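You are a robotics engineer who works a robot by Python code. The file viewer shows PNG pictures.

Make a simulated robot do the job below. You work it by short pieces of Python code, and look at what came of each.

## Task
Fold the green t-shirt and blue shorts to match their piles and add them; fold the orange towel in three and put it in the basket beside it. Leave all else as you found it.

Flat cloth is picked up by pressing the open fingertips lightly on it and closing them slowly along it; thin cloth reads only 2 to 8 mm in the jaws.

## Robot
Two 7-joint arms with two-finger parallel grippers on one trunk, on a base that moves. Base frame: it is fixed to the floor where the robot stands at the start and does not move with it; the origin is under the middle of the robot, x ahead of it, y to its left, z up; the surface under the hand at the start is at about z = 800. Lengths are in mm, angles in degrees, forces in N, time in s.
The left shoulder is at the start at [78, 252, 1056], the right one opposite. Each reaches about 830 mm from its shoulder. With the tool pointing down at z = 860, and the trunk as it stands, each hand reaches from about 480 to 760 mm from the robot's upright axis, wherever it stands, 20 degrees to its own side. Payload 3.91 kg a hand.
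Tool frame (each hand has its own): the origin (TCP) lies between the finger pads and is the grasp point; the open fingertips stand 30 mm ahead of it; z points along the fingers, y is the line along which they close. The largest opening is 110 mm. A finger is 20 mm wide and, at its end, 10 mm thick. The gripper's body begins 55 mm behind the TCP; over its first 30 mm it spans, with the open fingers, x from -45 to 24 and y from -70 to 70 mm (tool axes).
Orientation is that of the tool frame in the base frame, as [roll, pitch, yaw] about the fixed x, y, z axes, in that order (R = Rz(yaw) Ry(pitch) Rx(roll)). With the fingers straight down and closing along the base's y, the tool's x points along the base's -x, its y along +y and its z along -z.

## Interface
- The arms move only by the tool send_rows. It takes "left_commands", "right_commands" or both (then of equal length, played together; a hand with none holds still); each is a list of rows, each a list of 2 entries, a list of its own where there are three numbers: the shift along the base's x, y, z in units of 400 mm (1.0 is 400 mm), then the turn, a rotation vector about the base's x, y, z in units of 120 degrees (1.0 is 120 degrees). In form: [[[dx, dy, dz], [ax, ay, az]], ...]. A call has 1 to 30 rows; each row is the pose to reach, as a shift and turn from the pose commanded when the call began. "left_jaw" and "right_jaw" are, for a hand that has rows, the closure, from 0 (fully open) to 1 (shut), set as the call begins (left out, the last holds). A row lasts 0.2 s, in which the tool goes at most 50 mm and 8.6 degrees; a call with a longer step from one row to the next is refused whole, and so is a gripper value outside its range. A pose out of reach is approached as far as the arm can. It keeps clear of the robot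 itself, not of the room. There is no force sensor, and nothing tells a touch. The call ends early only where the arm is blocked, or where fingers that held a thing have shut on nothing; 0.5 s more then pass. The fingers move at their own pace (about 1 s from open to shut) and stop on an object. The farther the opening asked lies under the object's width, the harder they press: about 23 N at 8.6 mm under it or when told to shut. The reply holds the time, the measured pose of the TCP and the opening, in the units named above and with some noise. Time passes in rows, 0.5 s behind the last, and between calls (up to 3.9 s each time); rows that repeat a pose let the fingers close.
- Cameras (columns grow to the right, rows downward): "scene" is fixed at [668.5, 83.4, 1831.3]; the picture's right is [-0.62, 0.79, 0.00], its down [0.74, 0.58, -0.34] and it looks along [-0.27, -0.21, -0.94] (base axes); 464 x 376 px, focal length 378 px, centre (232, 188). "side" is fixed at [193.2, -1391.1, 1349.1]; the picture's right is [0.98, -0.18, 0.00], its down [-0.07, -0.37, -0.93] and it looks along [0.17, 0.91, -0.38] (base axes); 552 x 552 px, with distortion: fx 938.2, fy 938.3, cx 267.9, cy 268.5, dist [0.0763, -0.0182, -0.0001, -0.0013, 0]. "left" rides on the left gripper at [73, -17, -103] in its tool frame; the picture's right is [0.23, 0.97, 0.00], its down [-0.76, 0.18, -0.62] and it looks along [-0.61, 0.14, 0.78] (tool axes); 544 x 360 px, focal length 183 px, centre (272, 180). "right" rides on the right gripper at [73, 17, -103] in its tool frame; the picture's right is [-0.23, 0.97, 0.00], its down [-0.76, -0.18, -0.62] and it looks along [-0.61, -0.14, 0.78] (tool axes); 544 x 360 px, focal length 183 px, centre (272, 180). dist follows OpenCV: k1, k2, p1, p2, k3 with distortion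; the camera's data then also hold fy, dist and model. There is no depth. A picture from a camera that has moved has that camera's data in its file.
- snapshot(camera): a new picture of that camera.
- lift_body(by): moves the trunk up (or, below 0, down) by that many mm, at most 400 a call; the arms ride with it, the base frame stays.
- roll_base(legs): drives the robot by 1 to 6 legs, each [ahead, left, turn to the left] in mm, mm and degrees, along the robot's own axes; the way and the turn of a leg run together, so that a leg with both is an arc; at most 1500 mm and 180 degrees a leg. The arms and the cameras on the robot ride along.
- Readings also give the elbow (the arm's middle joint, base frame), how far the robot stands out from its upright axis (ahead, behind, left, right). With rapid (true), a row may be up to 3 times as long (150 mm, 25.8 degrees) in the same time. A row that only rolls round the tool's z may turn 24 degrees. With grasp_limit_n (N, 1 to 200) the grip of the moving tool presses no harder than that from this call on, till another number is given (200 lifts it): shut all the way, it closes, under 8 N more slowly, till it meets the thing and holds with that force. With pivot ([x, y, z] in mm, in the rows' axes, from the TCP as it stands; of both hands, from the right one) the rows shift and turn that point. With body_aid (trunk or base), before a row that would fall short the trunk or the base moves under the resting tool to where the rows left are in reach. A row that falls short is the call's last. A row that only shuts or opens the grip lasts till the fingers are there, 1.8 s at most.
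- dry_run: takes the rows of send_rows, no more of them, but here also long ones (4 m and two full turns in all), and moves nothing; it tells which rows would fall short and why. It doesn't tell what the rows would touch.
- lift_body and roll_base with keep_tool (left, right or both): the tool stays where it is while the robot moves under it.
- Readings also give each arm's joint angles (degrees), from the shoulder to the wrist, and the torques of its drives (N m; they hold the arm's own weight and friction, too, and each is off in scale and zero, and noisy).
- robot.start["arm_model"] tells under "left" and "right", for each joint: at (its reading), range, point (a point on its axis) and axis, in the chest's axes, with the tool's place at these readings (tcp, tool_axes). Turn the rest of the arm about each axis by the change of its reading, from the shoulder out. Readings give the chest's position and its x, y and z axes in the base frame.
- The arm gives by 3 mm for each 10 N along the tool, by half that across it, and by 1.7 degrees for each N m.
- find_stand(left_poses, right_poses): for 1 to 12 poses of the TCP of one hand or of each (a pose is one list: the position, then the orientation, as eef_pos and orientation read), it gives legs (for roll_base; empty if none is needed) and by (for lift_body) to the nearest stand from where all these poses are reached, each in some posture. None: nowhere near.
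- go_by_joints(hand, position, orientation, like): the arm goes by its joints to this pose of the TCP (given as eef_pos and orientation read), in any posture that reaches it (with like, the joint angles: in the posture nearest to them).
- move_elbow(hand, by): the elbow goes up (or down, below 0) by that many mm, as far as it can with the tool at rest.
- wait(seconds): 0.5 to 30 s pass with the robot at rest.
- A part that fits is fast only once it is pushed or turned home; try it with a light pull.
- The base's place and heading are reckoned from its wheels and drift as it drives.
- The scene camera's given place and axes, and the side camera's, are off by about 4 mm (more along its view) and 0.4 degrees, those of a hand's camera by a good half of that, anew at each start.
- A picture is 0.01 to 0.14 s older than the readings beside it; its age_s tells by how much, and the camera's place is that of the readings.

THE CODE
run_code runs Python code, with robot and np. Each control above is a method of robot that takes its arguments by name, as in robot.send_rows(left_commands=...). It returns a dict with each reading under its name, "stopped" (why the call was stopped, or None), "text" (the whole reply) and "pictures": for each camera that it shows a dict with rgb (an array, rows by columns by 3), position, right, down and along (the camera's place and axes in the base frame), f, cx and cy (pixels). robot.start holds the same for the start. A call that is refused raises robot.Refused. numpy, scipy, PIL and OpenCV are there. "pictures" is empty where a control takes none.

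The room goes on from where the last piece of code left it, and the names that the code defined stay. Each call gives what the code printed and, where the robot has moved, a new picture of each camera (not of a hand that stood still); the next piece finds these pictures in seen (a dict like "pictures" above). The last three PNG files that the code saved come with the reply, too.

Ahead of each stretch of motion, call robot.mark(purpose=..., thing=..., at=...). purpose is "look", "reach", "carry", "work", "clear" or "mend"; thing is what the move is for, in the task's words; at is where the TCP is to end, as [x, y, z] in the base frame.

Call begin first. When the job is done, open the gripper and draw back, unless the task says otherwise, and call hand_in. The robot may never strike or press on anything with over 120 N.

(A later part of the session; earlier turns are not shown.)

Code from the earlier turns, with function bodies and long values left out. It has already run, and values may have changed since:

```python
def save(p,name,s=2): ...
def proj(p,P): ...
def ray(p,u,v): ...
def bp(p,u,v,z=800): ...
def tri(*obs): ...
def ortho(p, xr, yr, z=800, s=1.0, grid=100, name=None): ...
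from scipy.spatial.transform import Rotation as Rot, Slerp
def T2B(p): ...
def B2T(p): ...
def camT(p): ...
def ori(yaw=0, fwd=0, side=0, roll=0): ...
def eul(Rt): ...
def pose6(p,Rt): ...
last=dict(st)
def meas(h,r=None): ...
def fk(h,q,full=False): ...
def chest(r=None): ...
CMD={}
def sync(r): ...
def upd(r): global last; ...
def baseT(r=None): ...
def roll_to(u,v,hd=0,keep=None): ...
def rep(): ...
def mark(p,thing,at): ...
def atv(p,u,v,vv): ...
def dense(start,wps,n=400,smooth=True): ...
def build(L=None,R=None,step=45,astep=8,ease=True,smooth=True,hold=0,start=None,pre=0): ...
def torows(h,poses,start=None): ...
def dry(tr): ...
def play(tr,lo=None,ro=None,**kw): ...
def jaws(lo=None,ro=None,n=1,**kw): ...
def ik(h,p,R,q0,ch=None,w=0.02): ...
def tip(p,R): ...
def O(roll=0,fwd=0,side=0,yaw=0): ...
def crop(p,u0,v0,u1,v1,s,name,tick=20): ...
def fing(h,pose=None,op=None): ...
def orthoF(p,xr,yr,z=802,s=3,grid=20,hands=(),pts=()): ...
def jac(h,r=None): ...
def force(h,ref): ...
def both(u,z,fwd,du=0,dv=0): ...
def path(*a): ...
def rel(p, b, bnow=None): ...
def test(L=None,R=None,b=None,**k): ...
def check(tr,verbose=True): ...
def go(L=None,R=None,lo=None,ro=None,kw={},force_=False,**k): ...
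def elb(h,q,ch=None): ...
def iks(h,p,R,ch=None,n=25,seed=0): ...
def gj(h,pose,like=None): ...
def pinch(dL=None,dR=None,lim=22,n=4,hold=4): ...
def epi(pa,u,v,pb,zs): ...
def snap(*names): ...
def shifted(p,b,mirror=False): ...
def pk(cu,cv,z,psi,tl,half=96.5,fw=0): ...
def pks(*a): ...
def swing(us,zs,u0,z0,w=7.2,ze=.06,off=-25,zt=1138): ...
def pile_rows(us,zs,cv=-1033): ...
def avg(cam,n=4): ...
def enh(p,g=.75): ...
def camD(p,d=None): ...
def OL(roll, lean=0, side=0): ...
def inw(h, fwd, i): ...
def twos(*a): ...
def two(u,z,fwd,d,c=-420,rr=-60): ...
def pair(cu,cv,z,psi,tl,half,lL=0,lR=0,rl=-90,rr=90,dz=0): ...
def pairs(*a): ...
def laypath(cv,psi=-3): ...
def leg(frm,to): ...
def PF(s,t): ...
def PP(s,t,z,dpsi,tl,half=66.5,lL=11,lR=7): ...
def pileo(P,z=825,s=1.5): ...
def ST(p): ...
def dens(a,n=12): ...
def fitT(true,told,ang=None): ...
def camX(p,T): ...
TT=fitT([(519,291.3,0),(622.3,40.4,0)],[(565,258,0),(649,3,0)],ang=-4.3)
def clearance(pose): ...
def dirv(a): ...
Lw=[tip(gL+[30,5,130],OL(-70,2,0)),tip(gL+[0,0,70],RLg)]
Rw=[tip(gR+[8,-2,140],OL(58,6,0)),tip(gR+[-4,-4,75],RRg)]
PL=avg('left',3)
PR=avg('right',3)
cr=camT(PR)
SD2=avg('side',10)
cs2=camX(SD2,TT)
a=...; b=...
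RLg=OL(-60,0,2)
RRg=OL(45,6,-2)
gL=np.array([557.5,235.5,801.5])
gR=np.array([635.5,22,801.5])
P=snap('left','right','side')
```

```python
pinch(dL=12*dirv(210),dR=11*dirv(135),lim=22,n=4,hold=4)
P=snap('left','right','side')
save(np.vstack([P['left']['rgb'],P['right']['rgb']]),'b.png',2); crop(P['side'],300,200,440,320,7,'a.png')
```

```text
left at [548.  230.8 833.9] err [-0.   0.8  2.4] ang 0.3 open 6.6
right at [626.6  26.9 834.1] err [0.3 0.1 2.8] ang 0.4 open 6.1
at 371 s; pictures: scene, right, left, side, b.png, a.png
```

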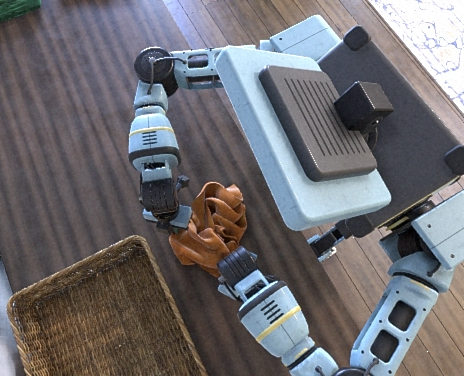

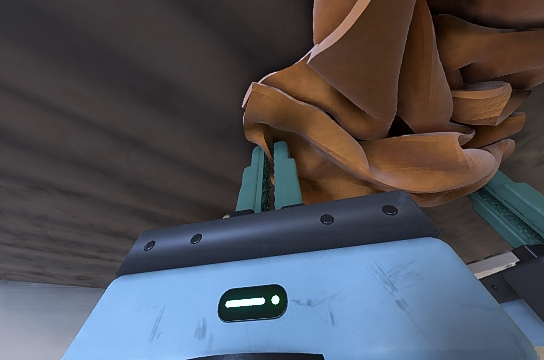

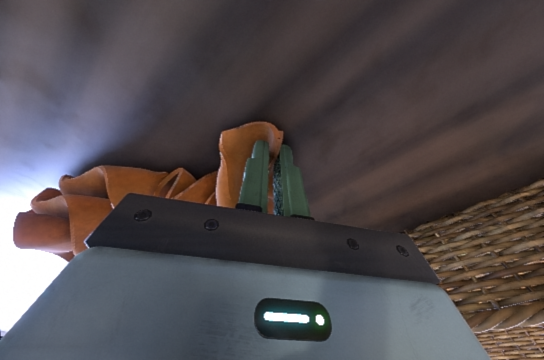

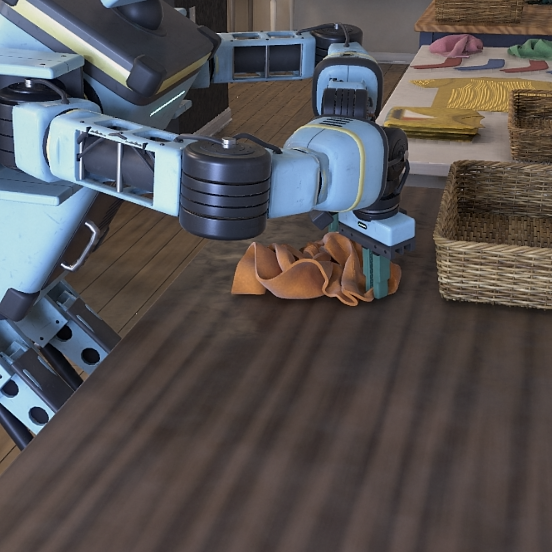

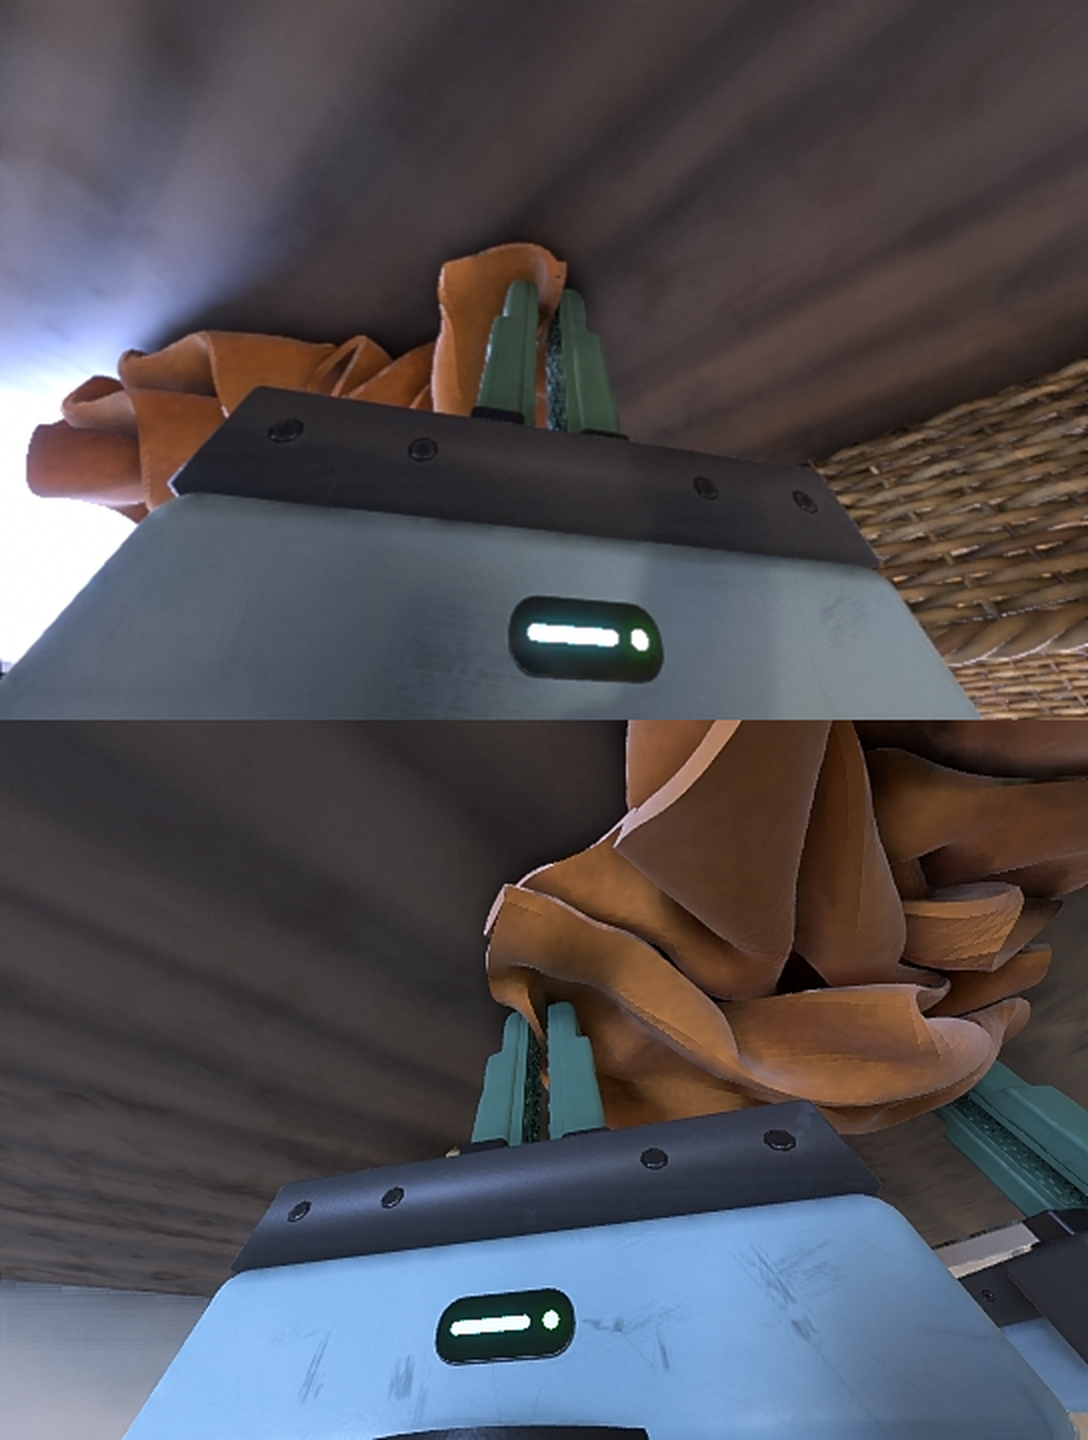

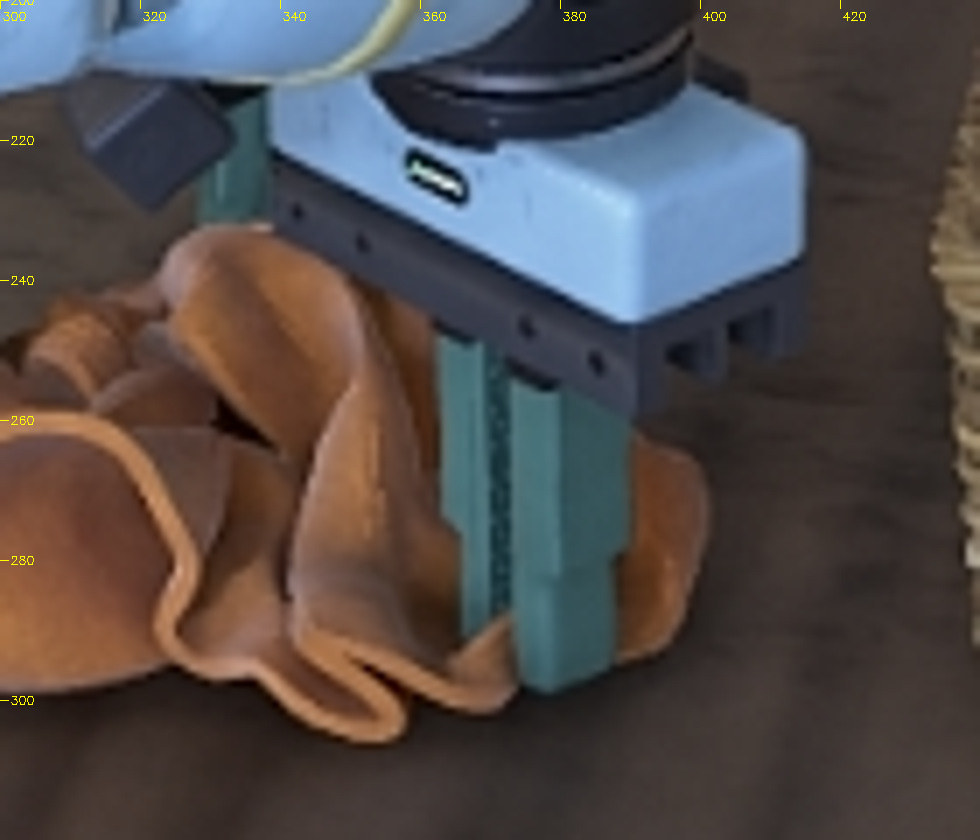

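```python
def lift(cu,zt,tl):
    w=[(588,130,860,20,0,110,5,10,-80,32),(590,130,980,12,8,114,10,20,-88,62),(600,135,1130,2,22,118,14,30,-90,85),(cu,140,zt,-4,tl,120,15,35,-90,90)]
    return pairs(*w)
for cu,zt,tl in [(620,1330,45),(620,1330,55),(640,1330,50),(600,1330,40)]:
    L,R=lift(cu,zt,tl); print(cu,zt,tl); test(L,R)
L,R=lift(620,1330,45)
print(np.degrees(Rot.from_matrix(L[0][1]@CMD['left'][1].T).magnitude()),np.degrees(Rot.from_matrix(R[0][1]@CMD['right'][1].T).magnitude()))
print([round(clearance(p),1) for p in build(L,R)['right']][:6])
```

```text
620 1330 45
None every row is in reach
620 1330 55
None every row is in reach
640 1330 50
None every row is in reach
600 1330 40
None every row is in reach
5.384929075458276 8.066966630017312
[np.float64(21.5), np.float64(64.5), np.float64(102.6), np.float64(136.9), np.float64(170.4), np.float64(210.1)]
at 371 s; pictures: scene, side
```

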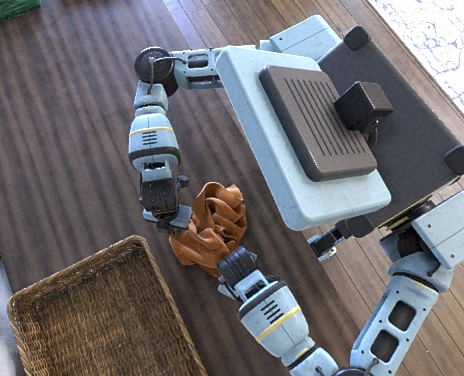

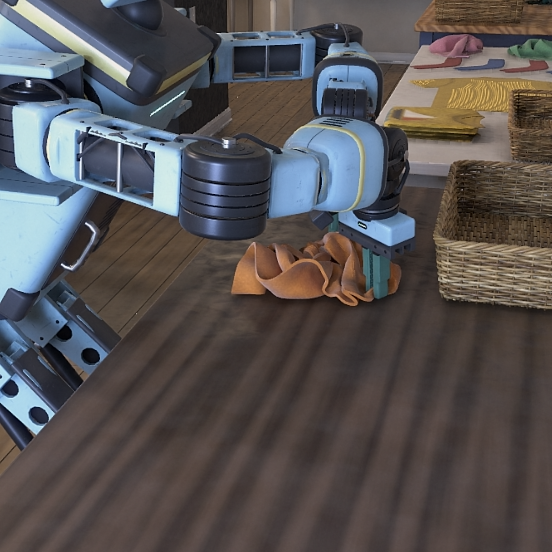

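```python
L,R=lift(620,1330,45)
mark('work','orange towel',(600,140,1350))
go(L,R,step=38,astep=6,kw=dict(grasp_limit_n=200),hold=2)
rep()
P=snap('left','right','side','scene')
save(np.vstack([P['left']['rgb'],P['right']['rgb']]),'b.png',2); save(P['side'],'a.png',2); save(P['scene'],'c.png',2)
```

```text
left at [ 607.9  269.  1350.7] err [-0.6  0.2  0.2] ang 0.2 open 4.8
right at [ 592.9    4.8 1347.4] err [-0.2  0.5  0. ] ang 0.4 open 5.4
left [ 607.9  269.  1350.7] z [ 0.7 -0.3 -0.7] y [ 0.7 -0.1  0.7] open 4.8 q [162, 30, -65, 85, 93, -99, -36] elb [ 430.  540. 1264.]
right [ 592.9    4.8 1347.4] z [ 0.6  0.5 -0.6] y [-0.7  0.1 -0.7] open 5.4 q [154, 37, -58, 90, 100, -88, -36] elb [ 406. -284. 1224.]
t 374.9 base [114.7 157.7  -2. ] chest [ 175.  157. 1072.] out [520.0, 310.0, 470.0, 510.0] trunk [-324.0, 191.0]
at 376 s; pictures: scene, right, left, side, b.png, a.png, c.png
```

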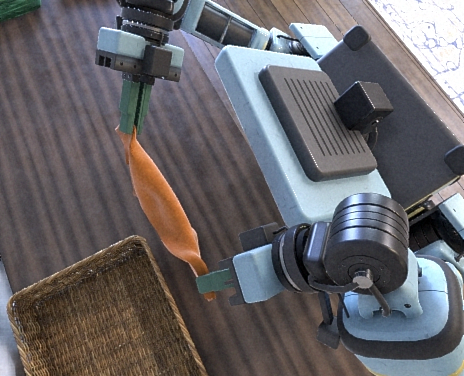

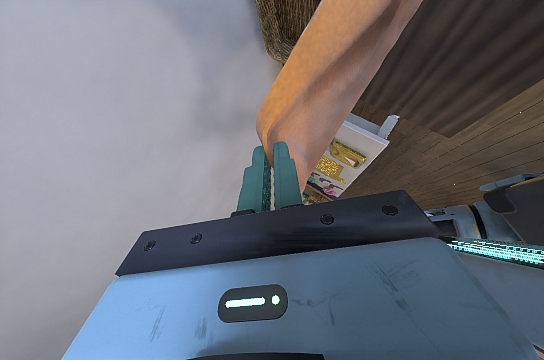

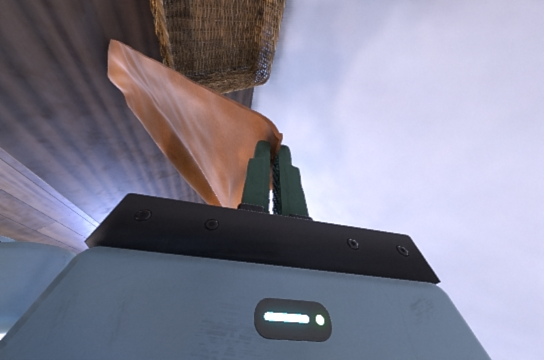

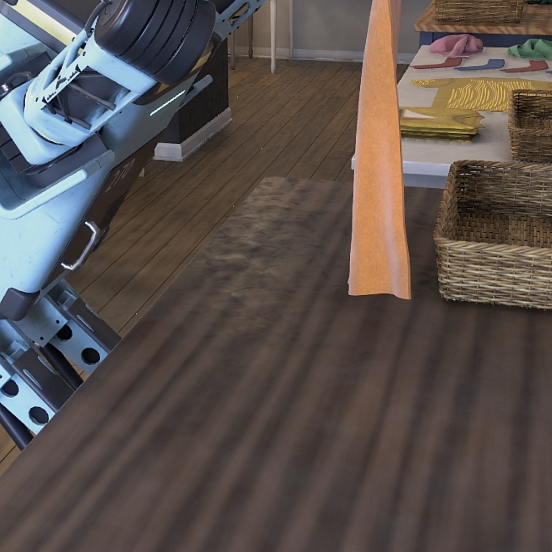

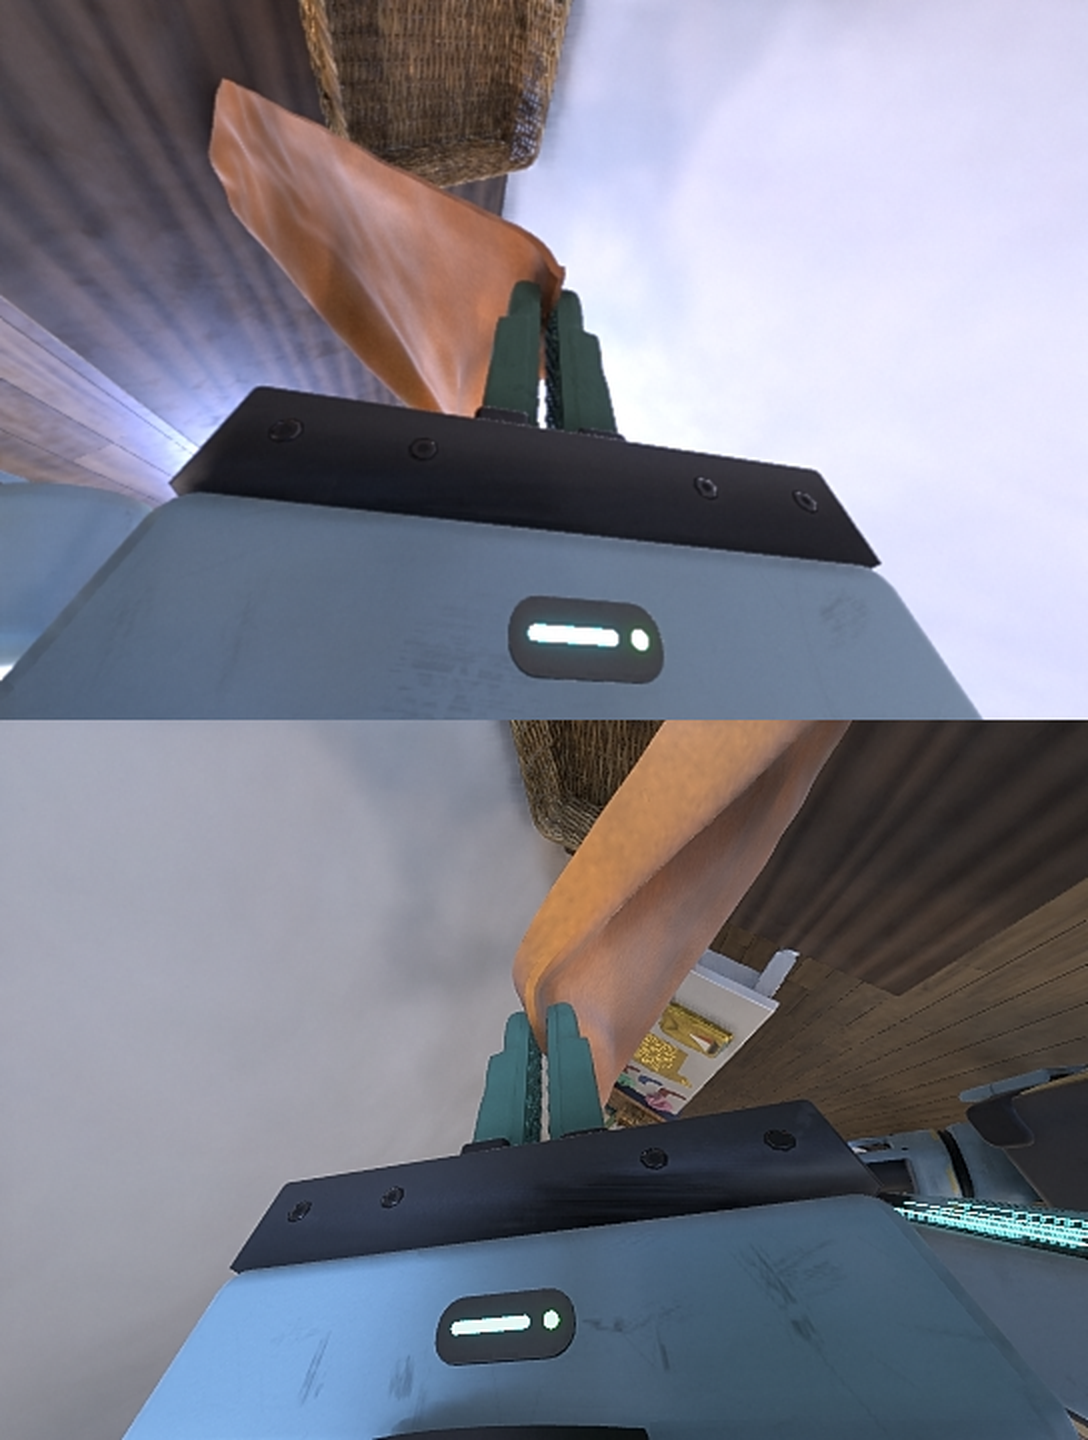

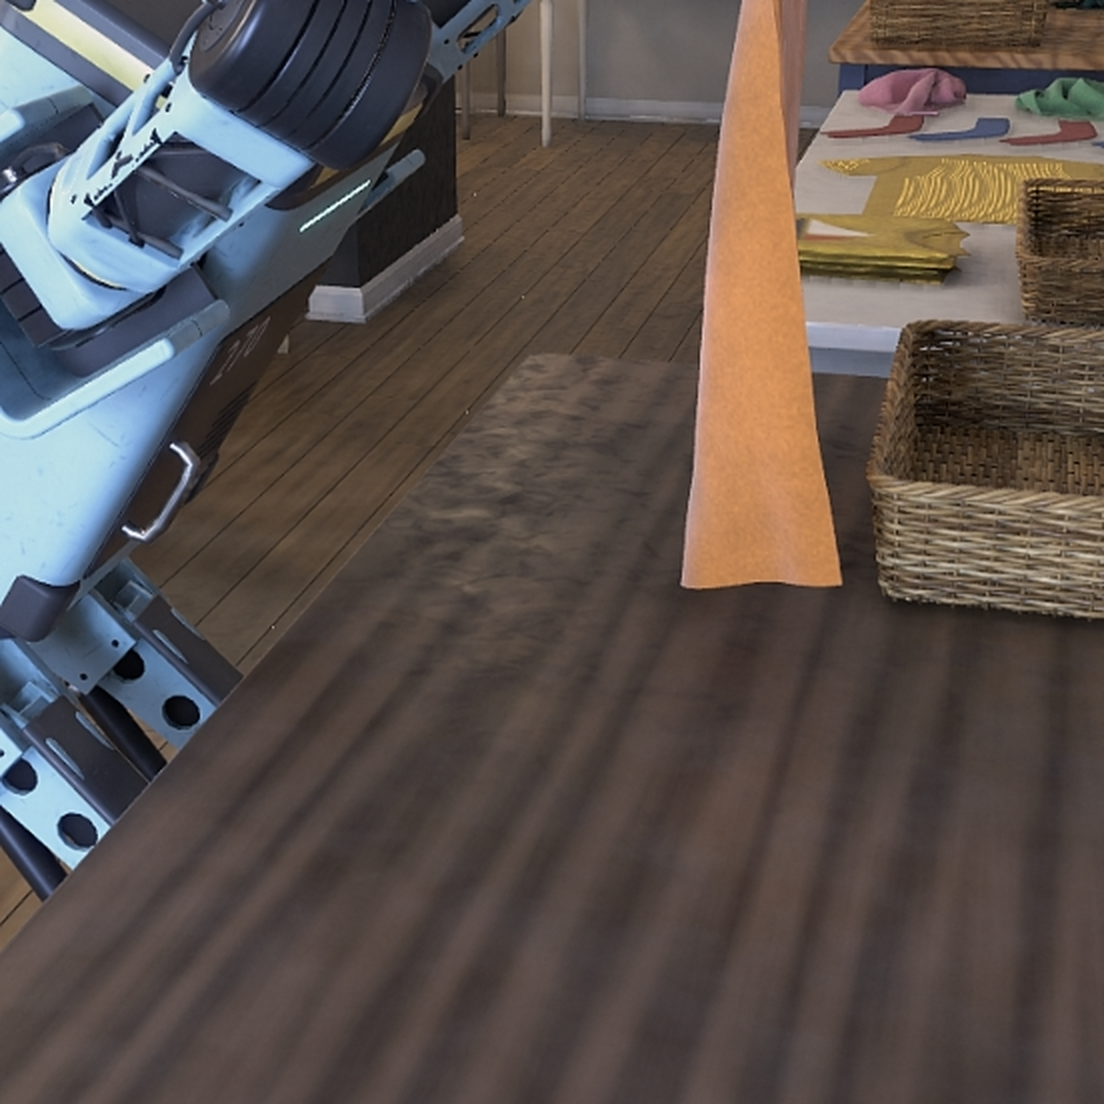

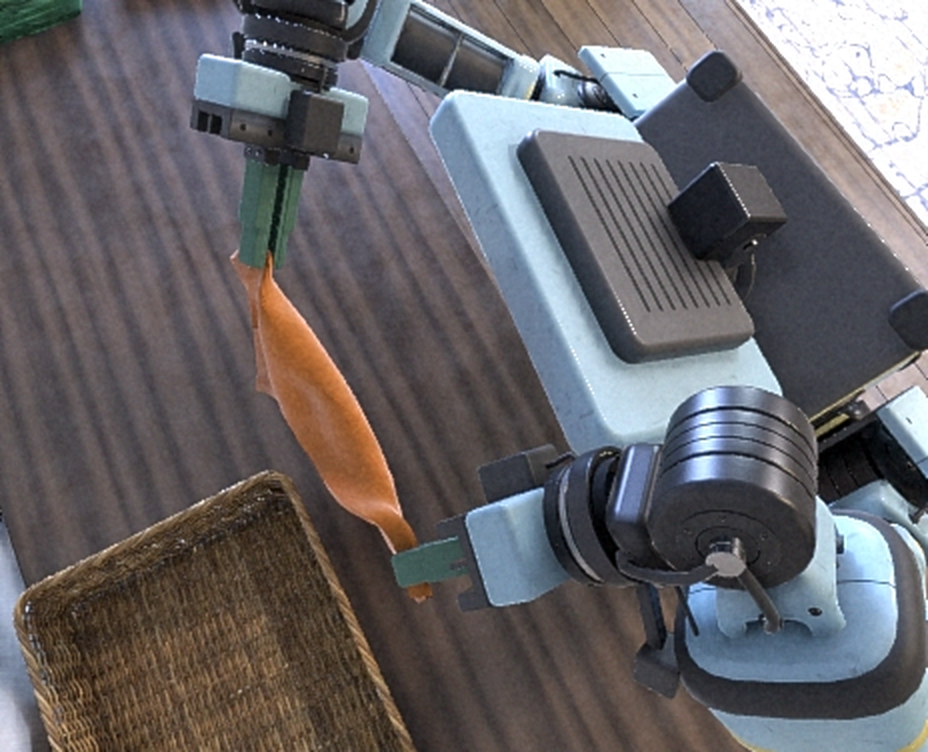

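```python
P=snap('left','right','side','scene')
cl=camT(P['left']); cr=camT(P['right']); cs=camX(P['side'],TT); cc=camX(P['scene'],TT)
crop(P['scene'],100,110,240,310,6,'a.png',tick=10); crop(enh(P['left'],0.9),90,20,300,220,5,'b.png',tick=10); crop(P['side'],320,0,440,320,3,'c.png',tick=20)
for h in ('left','right'):
    p,R_=meas(h); print(h,p+30*R_[:,2],proj(cc,p+30*R_[:,2]))
```

```text
left [ 627.7  259.9 1330.1] [204.9 284.3]
right [ 611.4   20.7 1329.9] [133.4 137. ]
at 380 s; pictures: a.png, b.png, c.png
```

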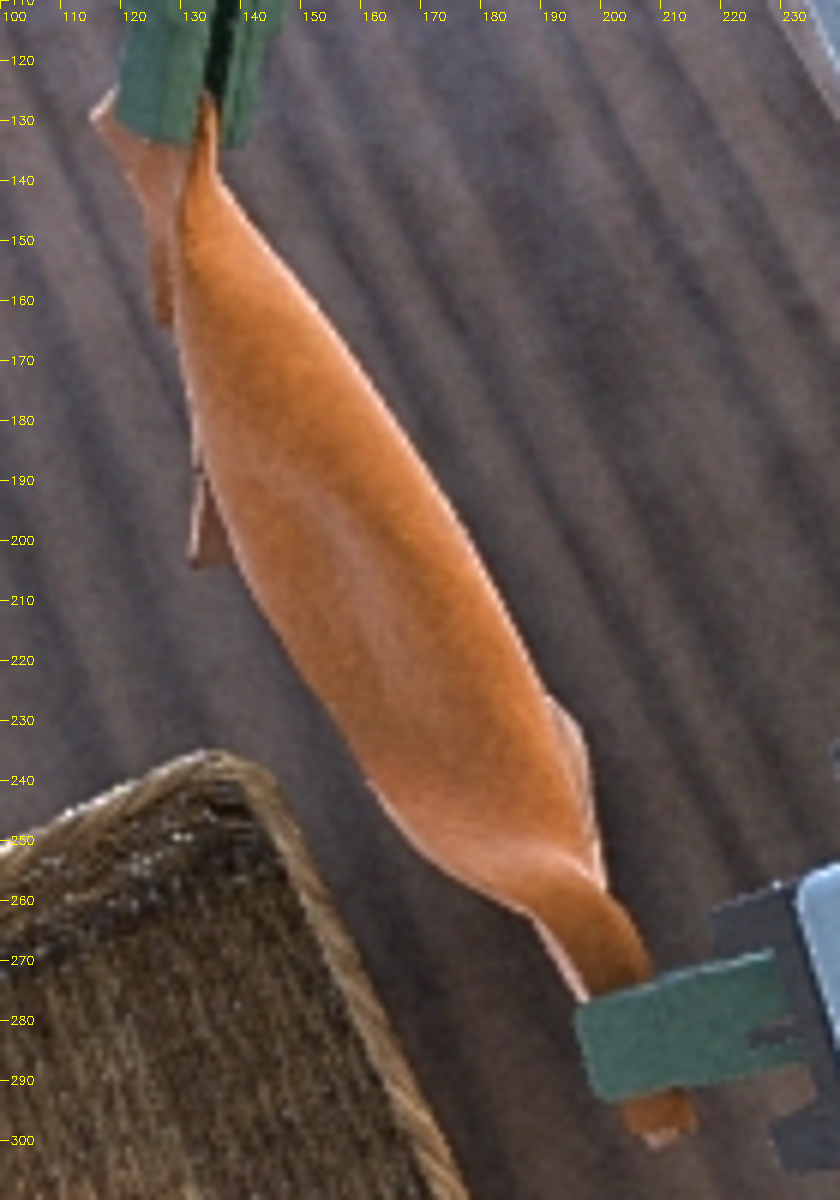

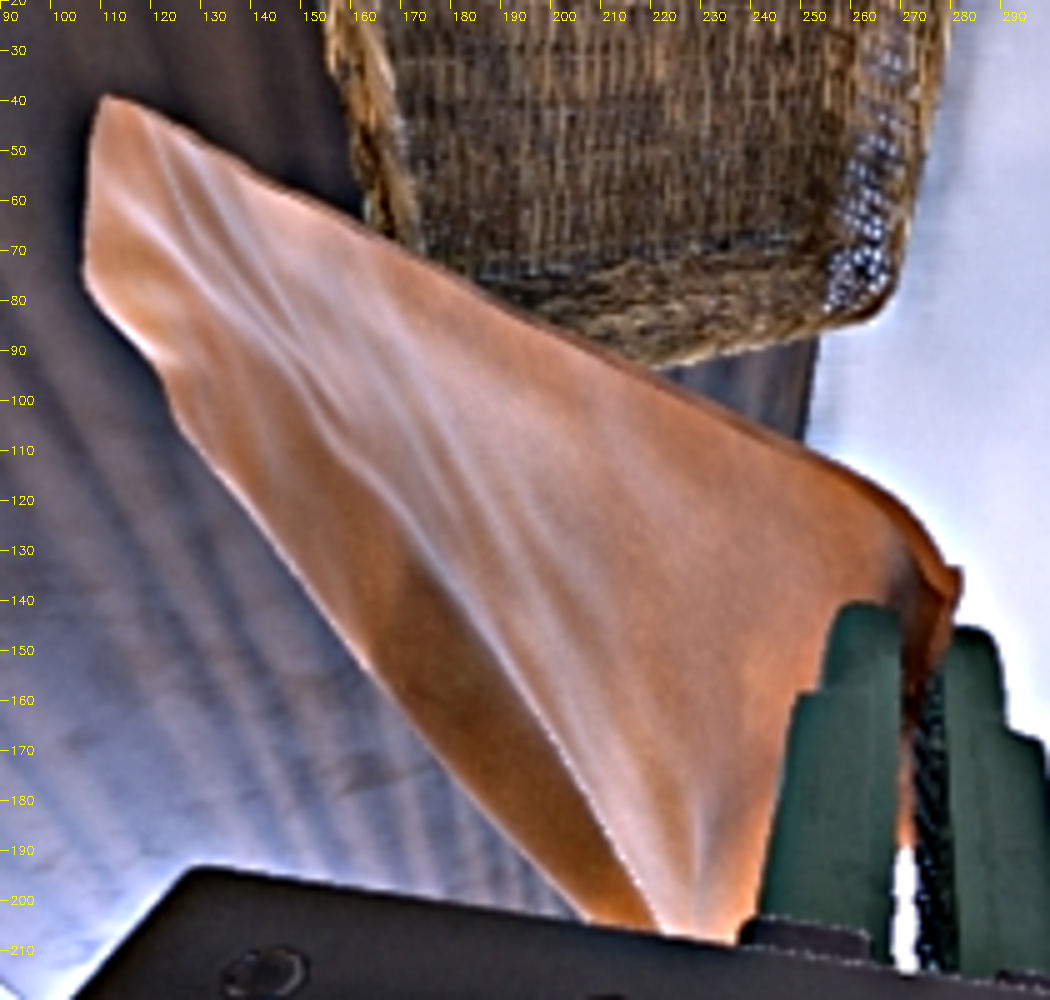

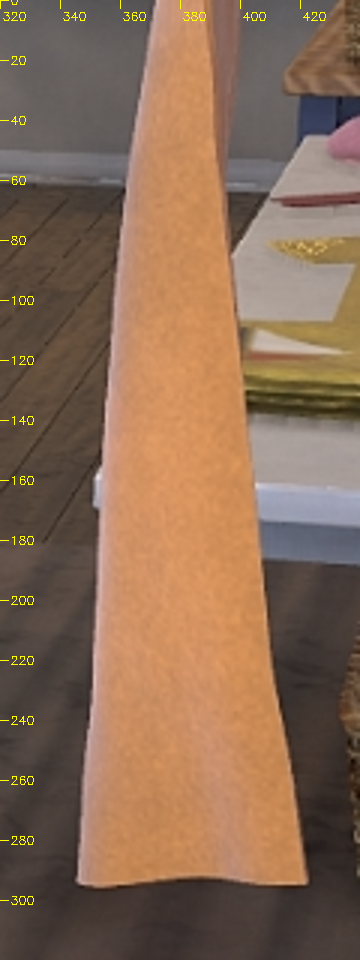

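```python
print('A',tri((cs,422,294),(cc,132,204)))
for z in (800,815,830): print(z,'D',bp(cl,110,39,z),'bend',bp(cl,107,75,z),'side bend',bp(cs,346,294,z))
ref0=dict(last)
L,R=pairs((620,140,1330,-4,45,133,15,35,-90,90))
mark('work','orange towel',(600,140,1350))
go(L,R,step=8,hold=1)
for h in('left','right'):
    try: print(h,force(h,ref0))
    except Exception as e: print(e)
P=snap('left','right','side','scene')
crop(P['scene'],100,110,240,310,5,'a.png',tick=10); save(np.vstack([P['left']['rgb'],P['right']['rgb']]),'b.png',2)
```

```text
A (array([695. , -83.8, 851. ]), [0.6966522902688979, 0.6966522902689627])
800 D [617.6 140.9 800. ] bend [576.   68.7 800. ] side bend [588.1  14.4 800. ]
815 D [615.9 146.7 815. ] bend [575.3  76.3 815. ] side bend [591.  -19.5 815. ]
830 D [614.1 152.5 830. ] bend [574.5  83.9 830. ] side bend [593.8 -53.5 830. ]
left at [ 609.4  281.5 1350.3] err [ 0.  -0.3 -0.2] ang 0.3 open 4.8
right at [ 592.2   -7.9 1347.5] err [-0.   0.8  0.1] ang 0.5 open 5.4
left [-1.  -0.3 -0.3]
right [-0.5  1.2  0.9]
at 382 s; pictures: scene, right, left, side, a.png, b.png
```

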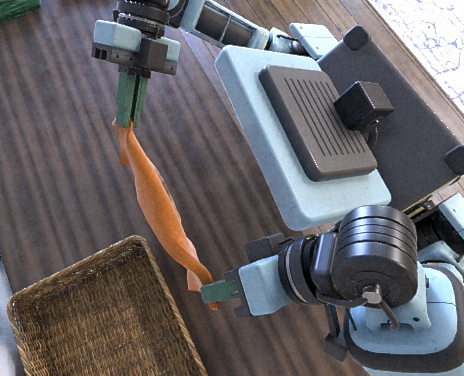

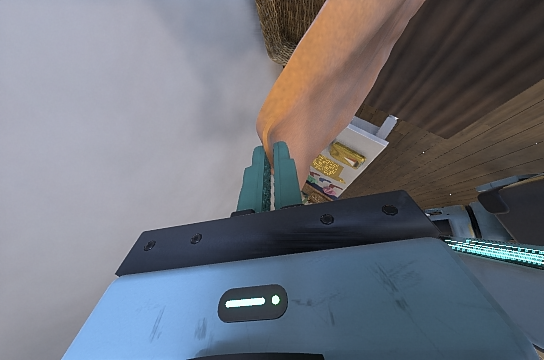

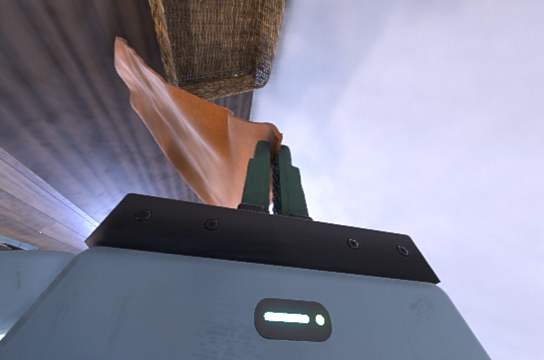

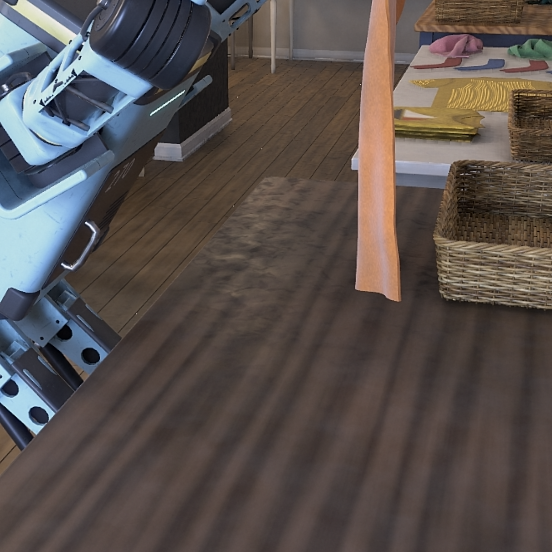

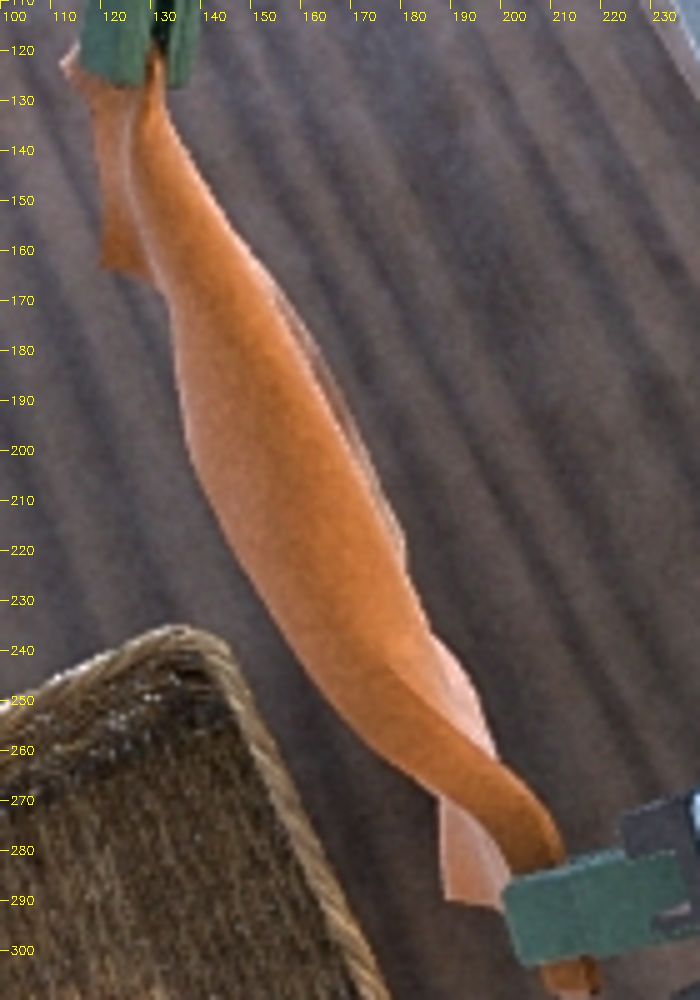

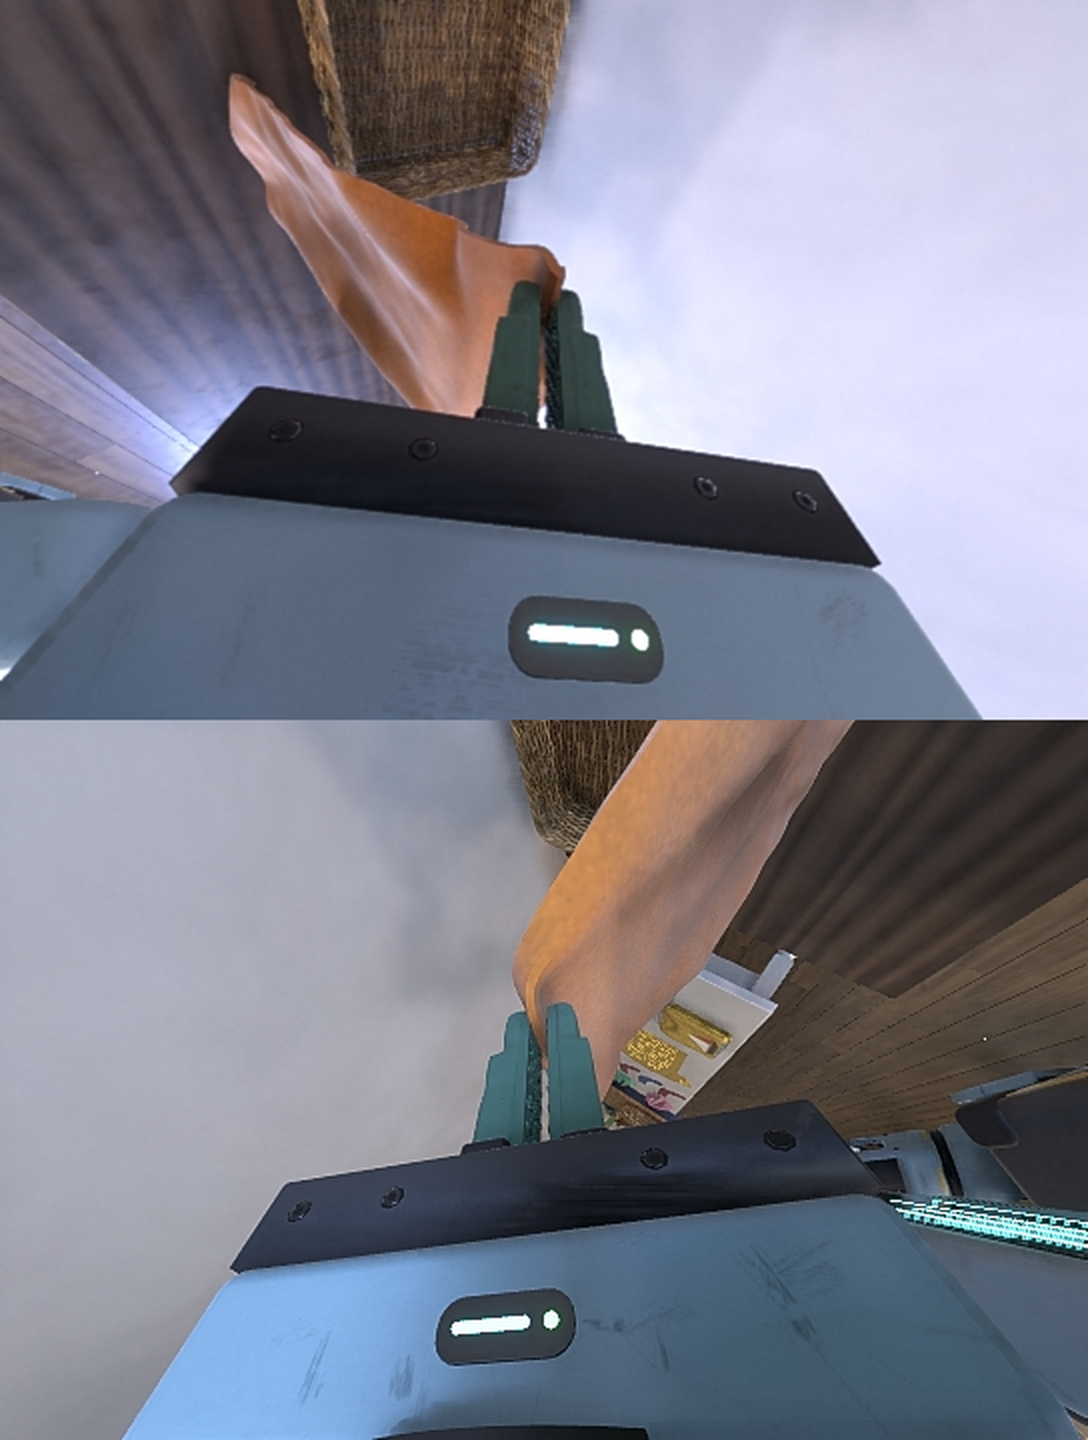

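```python
L,R=pairs((620,140,1330,-4,45,141,15,35,-90,90))
go(L,R,step=8,hold=1)
for h in('left','right'): print(h,force(h,ref0))
P=snap('left','right','side','scene')
crop(P['scene'],100,100,240,320,5,'a.png',tick=10); save(np.vstack([P['left']['rgb'],P['right']['rgb']]),'b.png',2); crop(P['side'],320,0,440,320,3,'c.png',tick=20)
```

```text
left at [ 609.8  289.1 1350.4] err [-0.1 -0.8 -0.1] ang 0.4 open 4.8
right at [ 592.1  -15.2 1346.7] err [ 0.5  1.4 -0.7] ang 0.5 open 5.4
left [ 1.6 -4.2  0.2]
right [-0.7  4.8  1.3]
at 385 s; pictures: scene, right, left, side, a.png, b.png, c.png
```

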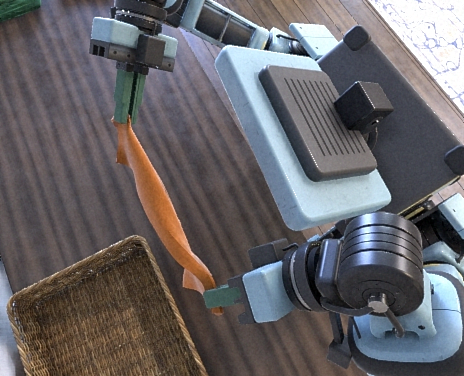

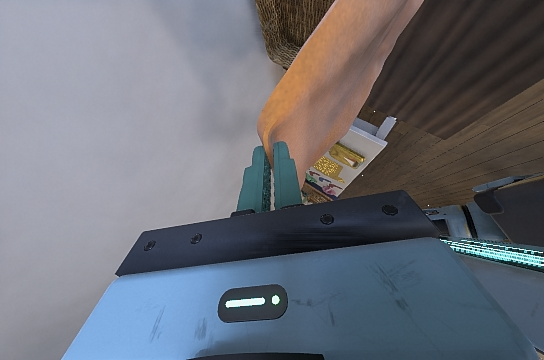

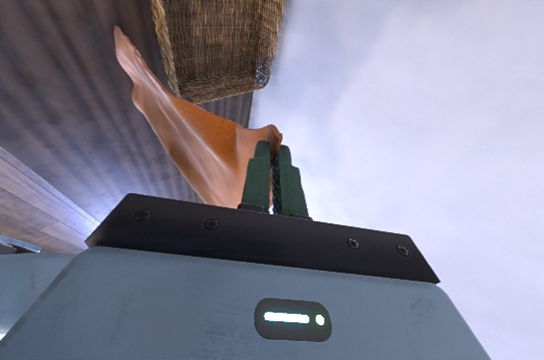

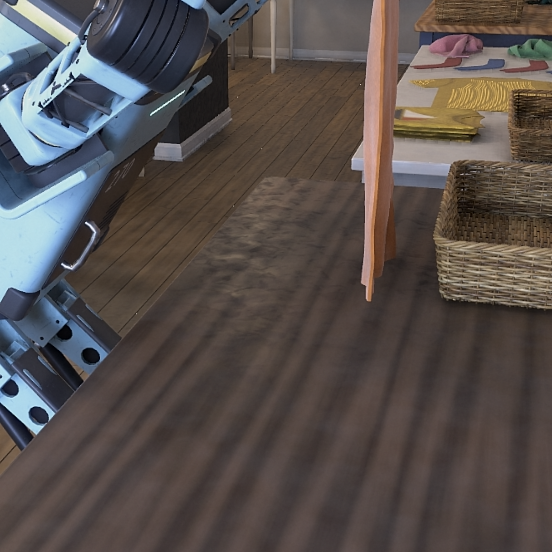

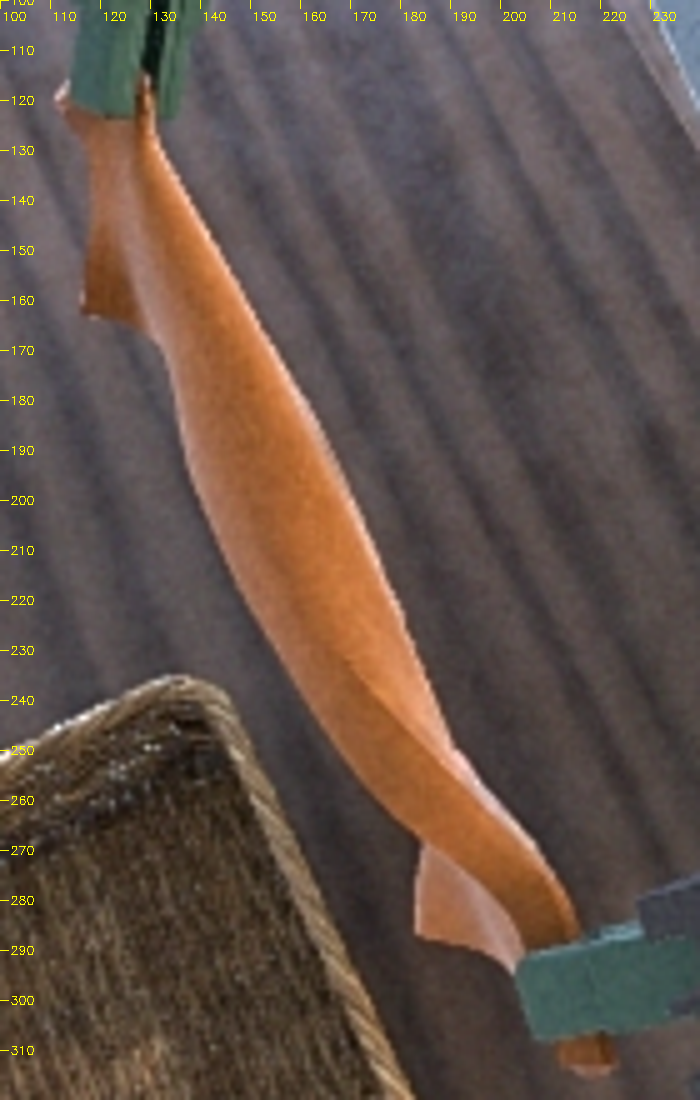

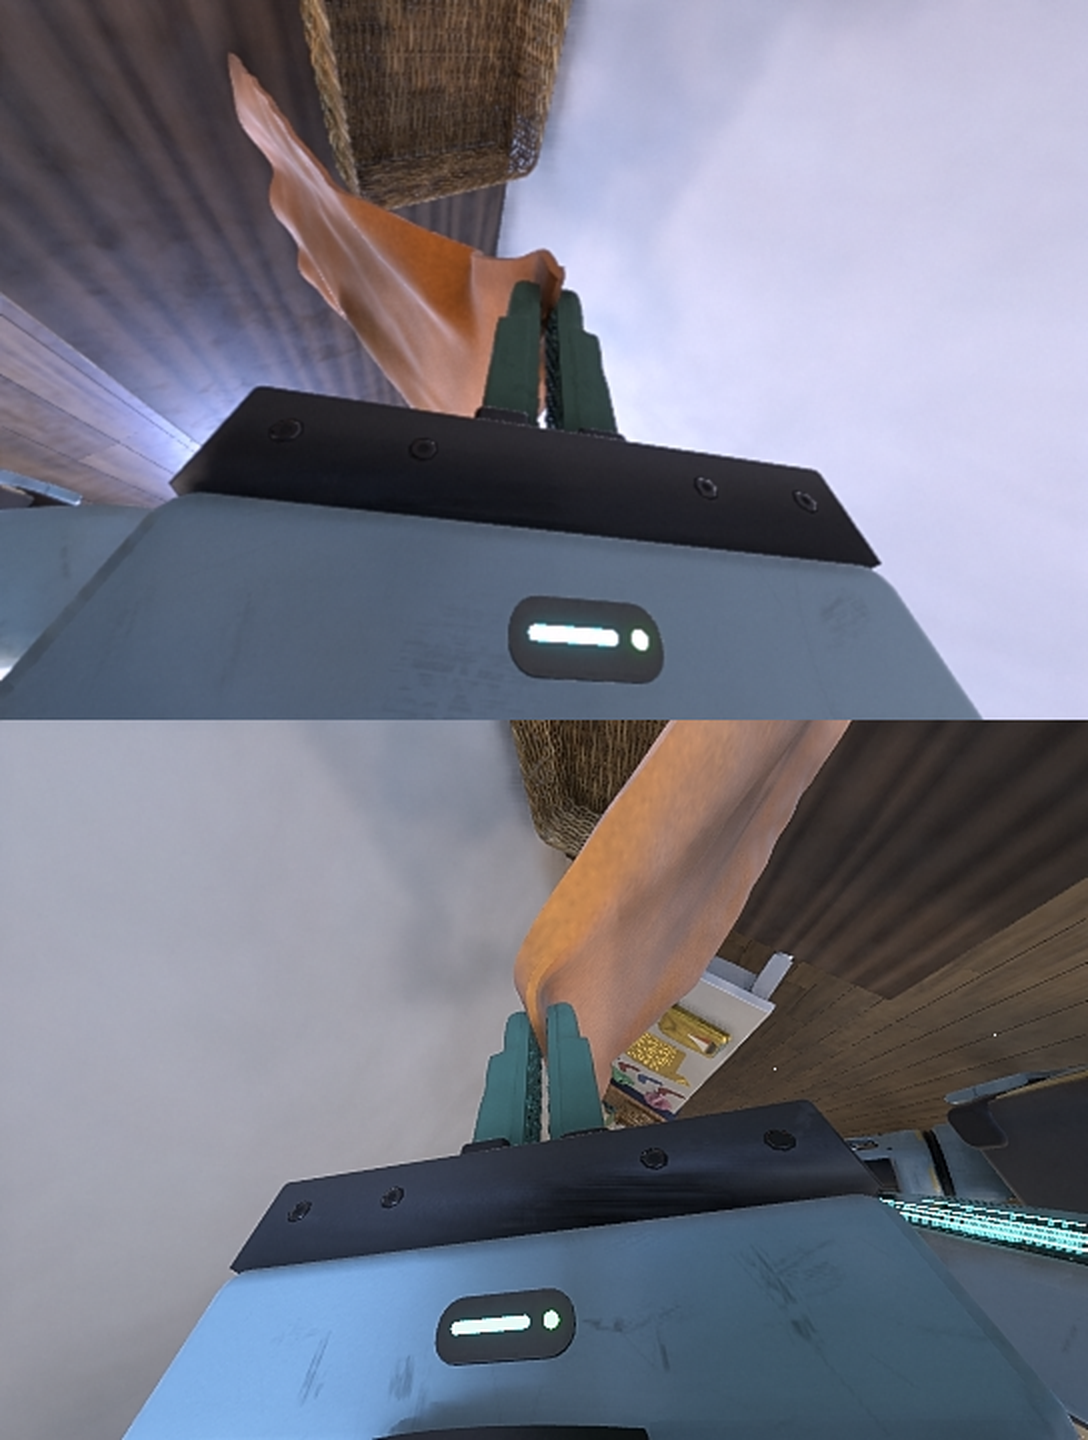

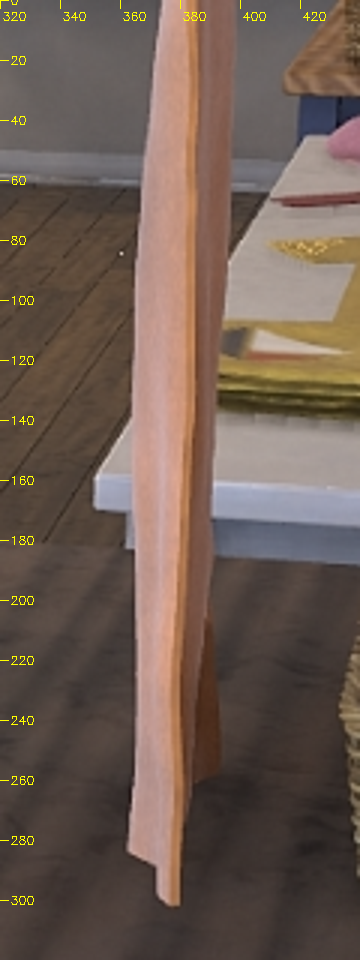

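```python
cl=camT(P['left']); cr=camT(P['right']); cs=camX(P['side'],TT); cc=camX(P['scene'],TT)
print('A',tri((cs,378,302),(cc,116,163)),tri((cs,378,302),(cl,171,158)))
print('D',tri((cs,393,258),(cl,116,27)),'kink',tri((cc,183,287),(cl,237,126)))
for v in (-20,-10,0,10): print(v,atv(cs,378,302,v))
for v in (260,280,300): print(v,atv(cl,116,27,v))
```

```text
A (array([ 660.5, -197.4,  886.9]), [16.193688297324623, 16.19368829732461]) (array([ 632. , -186.3,  880. ]), [11.815918858112708, 11.81591885811286])
D (array([644.3, 177.7, 795.8]), [3.163689449946431, 3.163689449946454]) kink (array([ 655.6,  234.4, 1247.8]), [3.4501256965203813, 3.450125696520752])
-20 [636.2 -20.  806.4]
-10 [635.7 -10.  801.9]
0 [635.2   0.  797.4]
10 [634.8  10.  793. ]
260 [ 605.4  260.  1026.9]
280 [ 596.7  280.  1083. ]
300 [ 588.   300.  1139.1]
at 385 s; pictures: none, as the robot has not moved
```

```python
PL=avg('left',4); PR=avg('right',4); S1=avg('scene',6); S2=avg('side',4)
cl=camT(PL); cr=camT(PR); cs=camX(S2,TT); cc=camX(S1,TT)
crop(enh(PL,0.9),95,10,300,220,5,'a.png',tick=10); crop(enh(PR,0.9),230,0,450,220,5,'b.png',tick=10)
save(np.hstack([crop(enh(S1,0.9),95,105,235,325,5,None,tick=10),np.pad(crop(S2,340,0,420,366,3,None),((0,2),(0,0),(0,0)))]),'c.png',1)
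print(cl['position'],cr['position'],cs['position'],cc['position'])
```

```text
[ 548.4  391.7 1395.8] [ 542.5 -130.8 1364.9] [  691.5 -1228.6  1349.1] [ 623.   319.1 1831.3]
at 386 s; pictures: a.png, b.png, c.png
```

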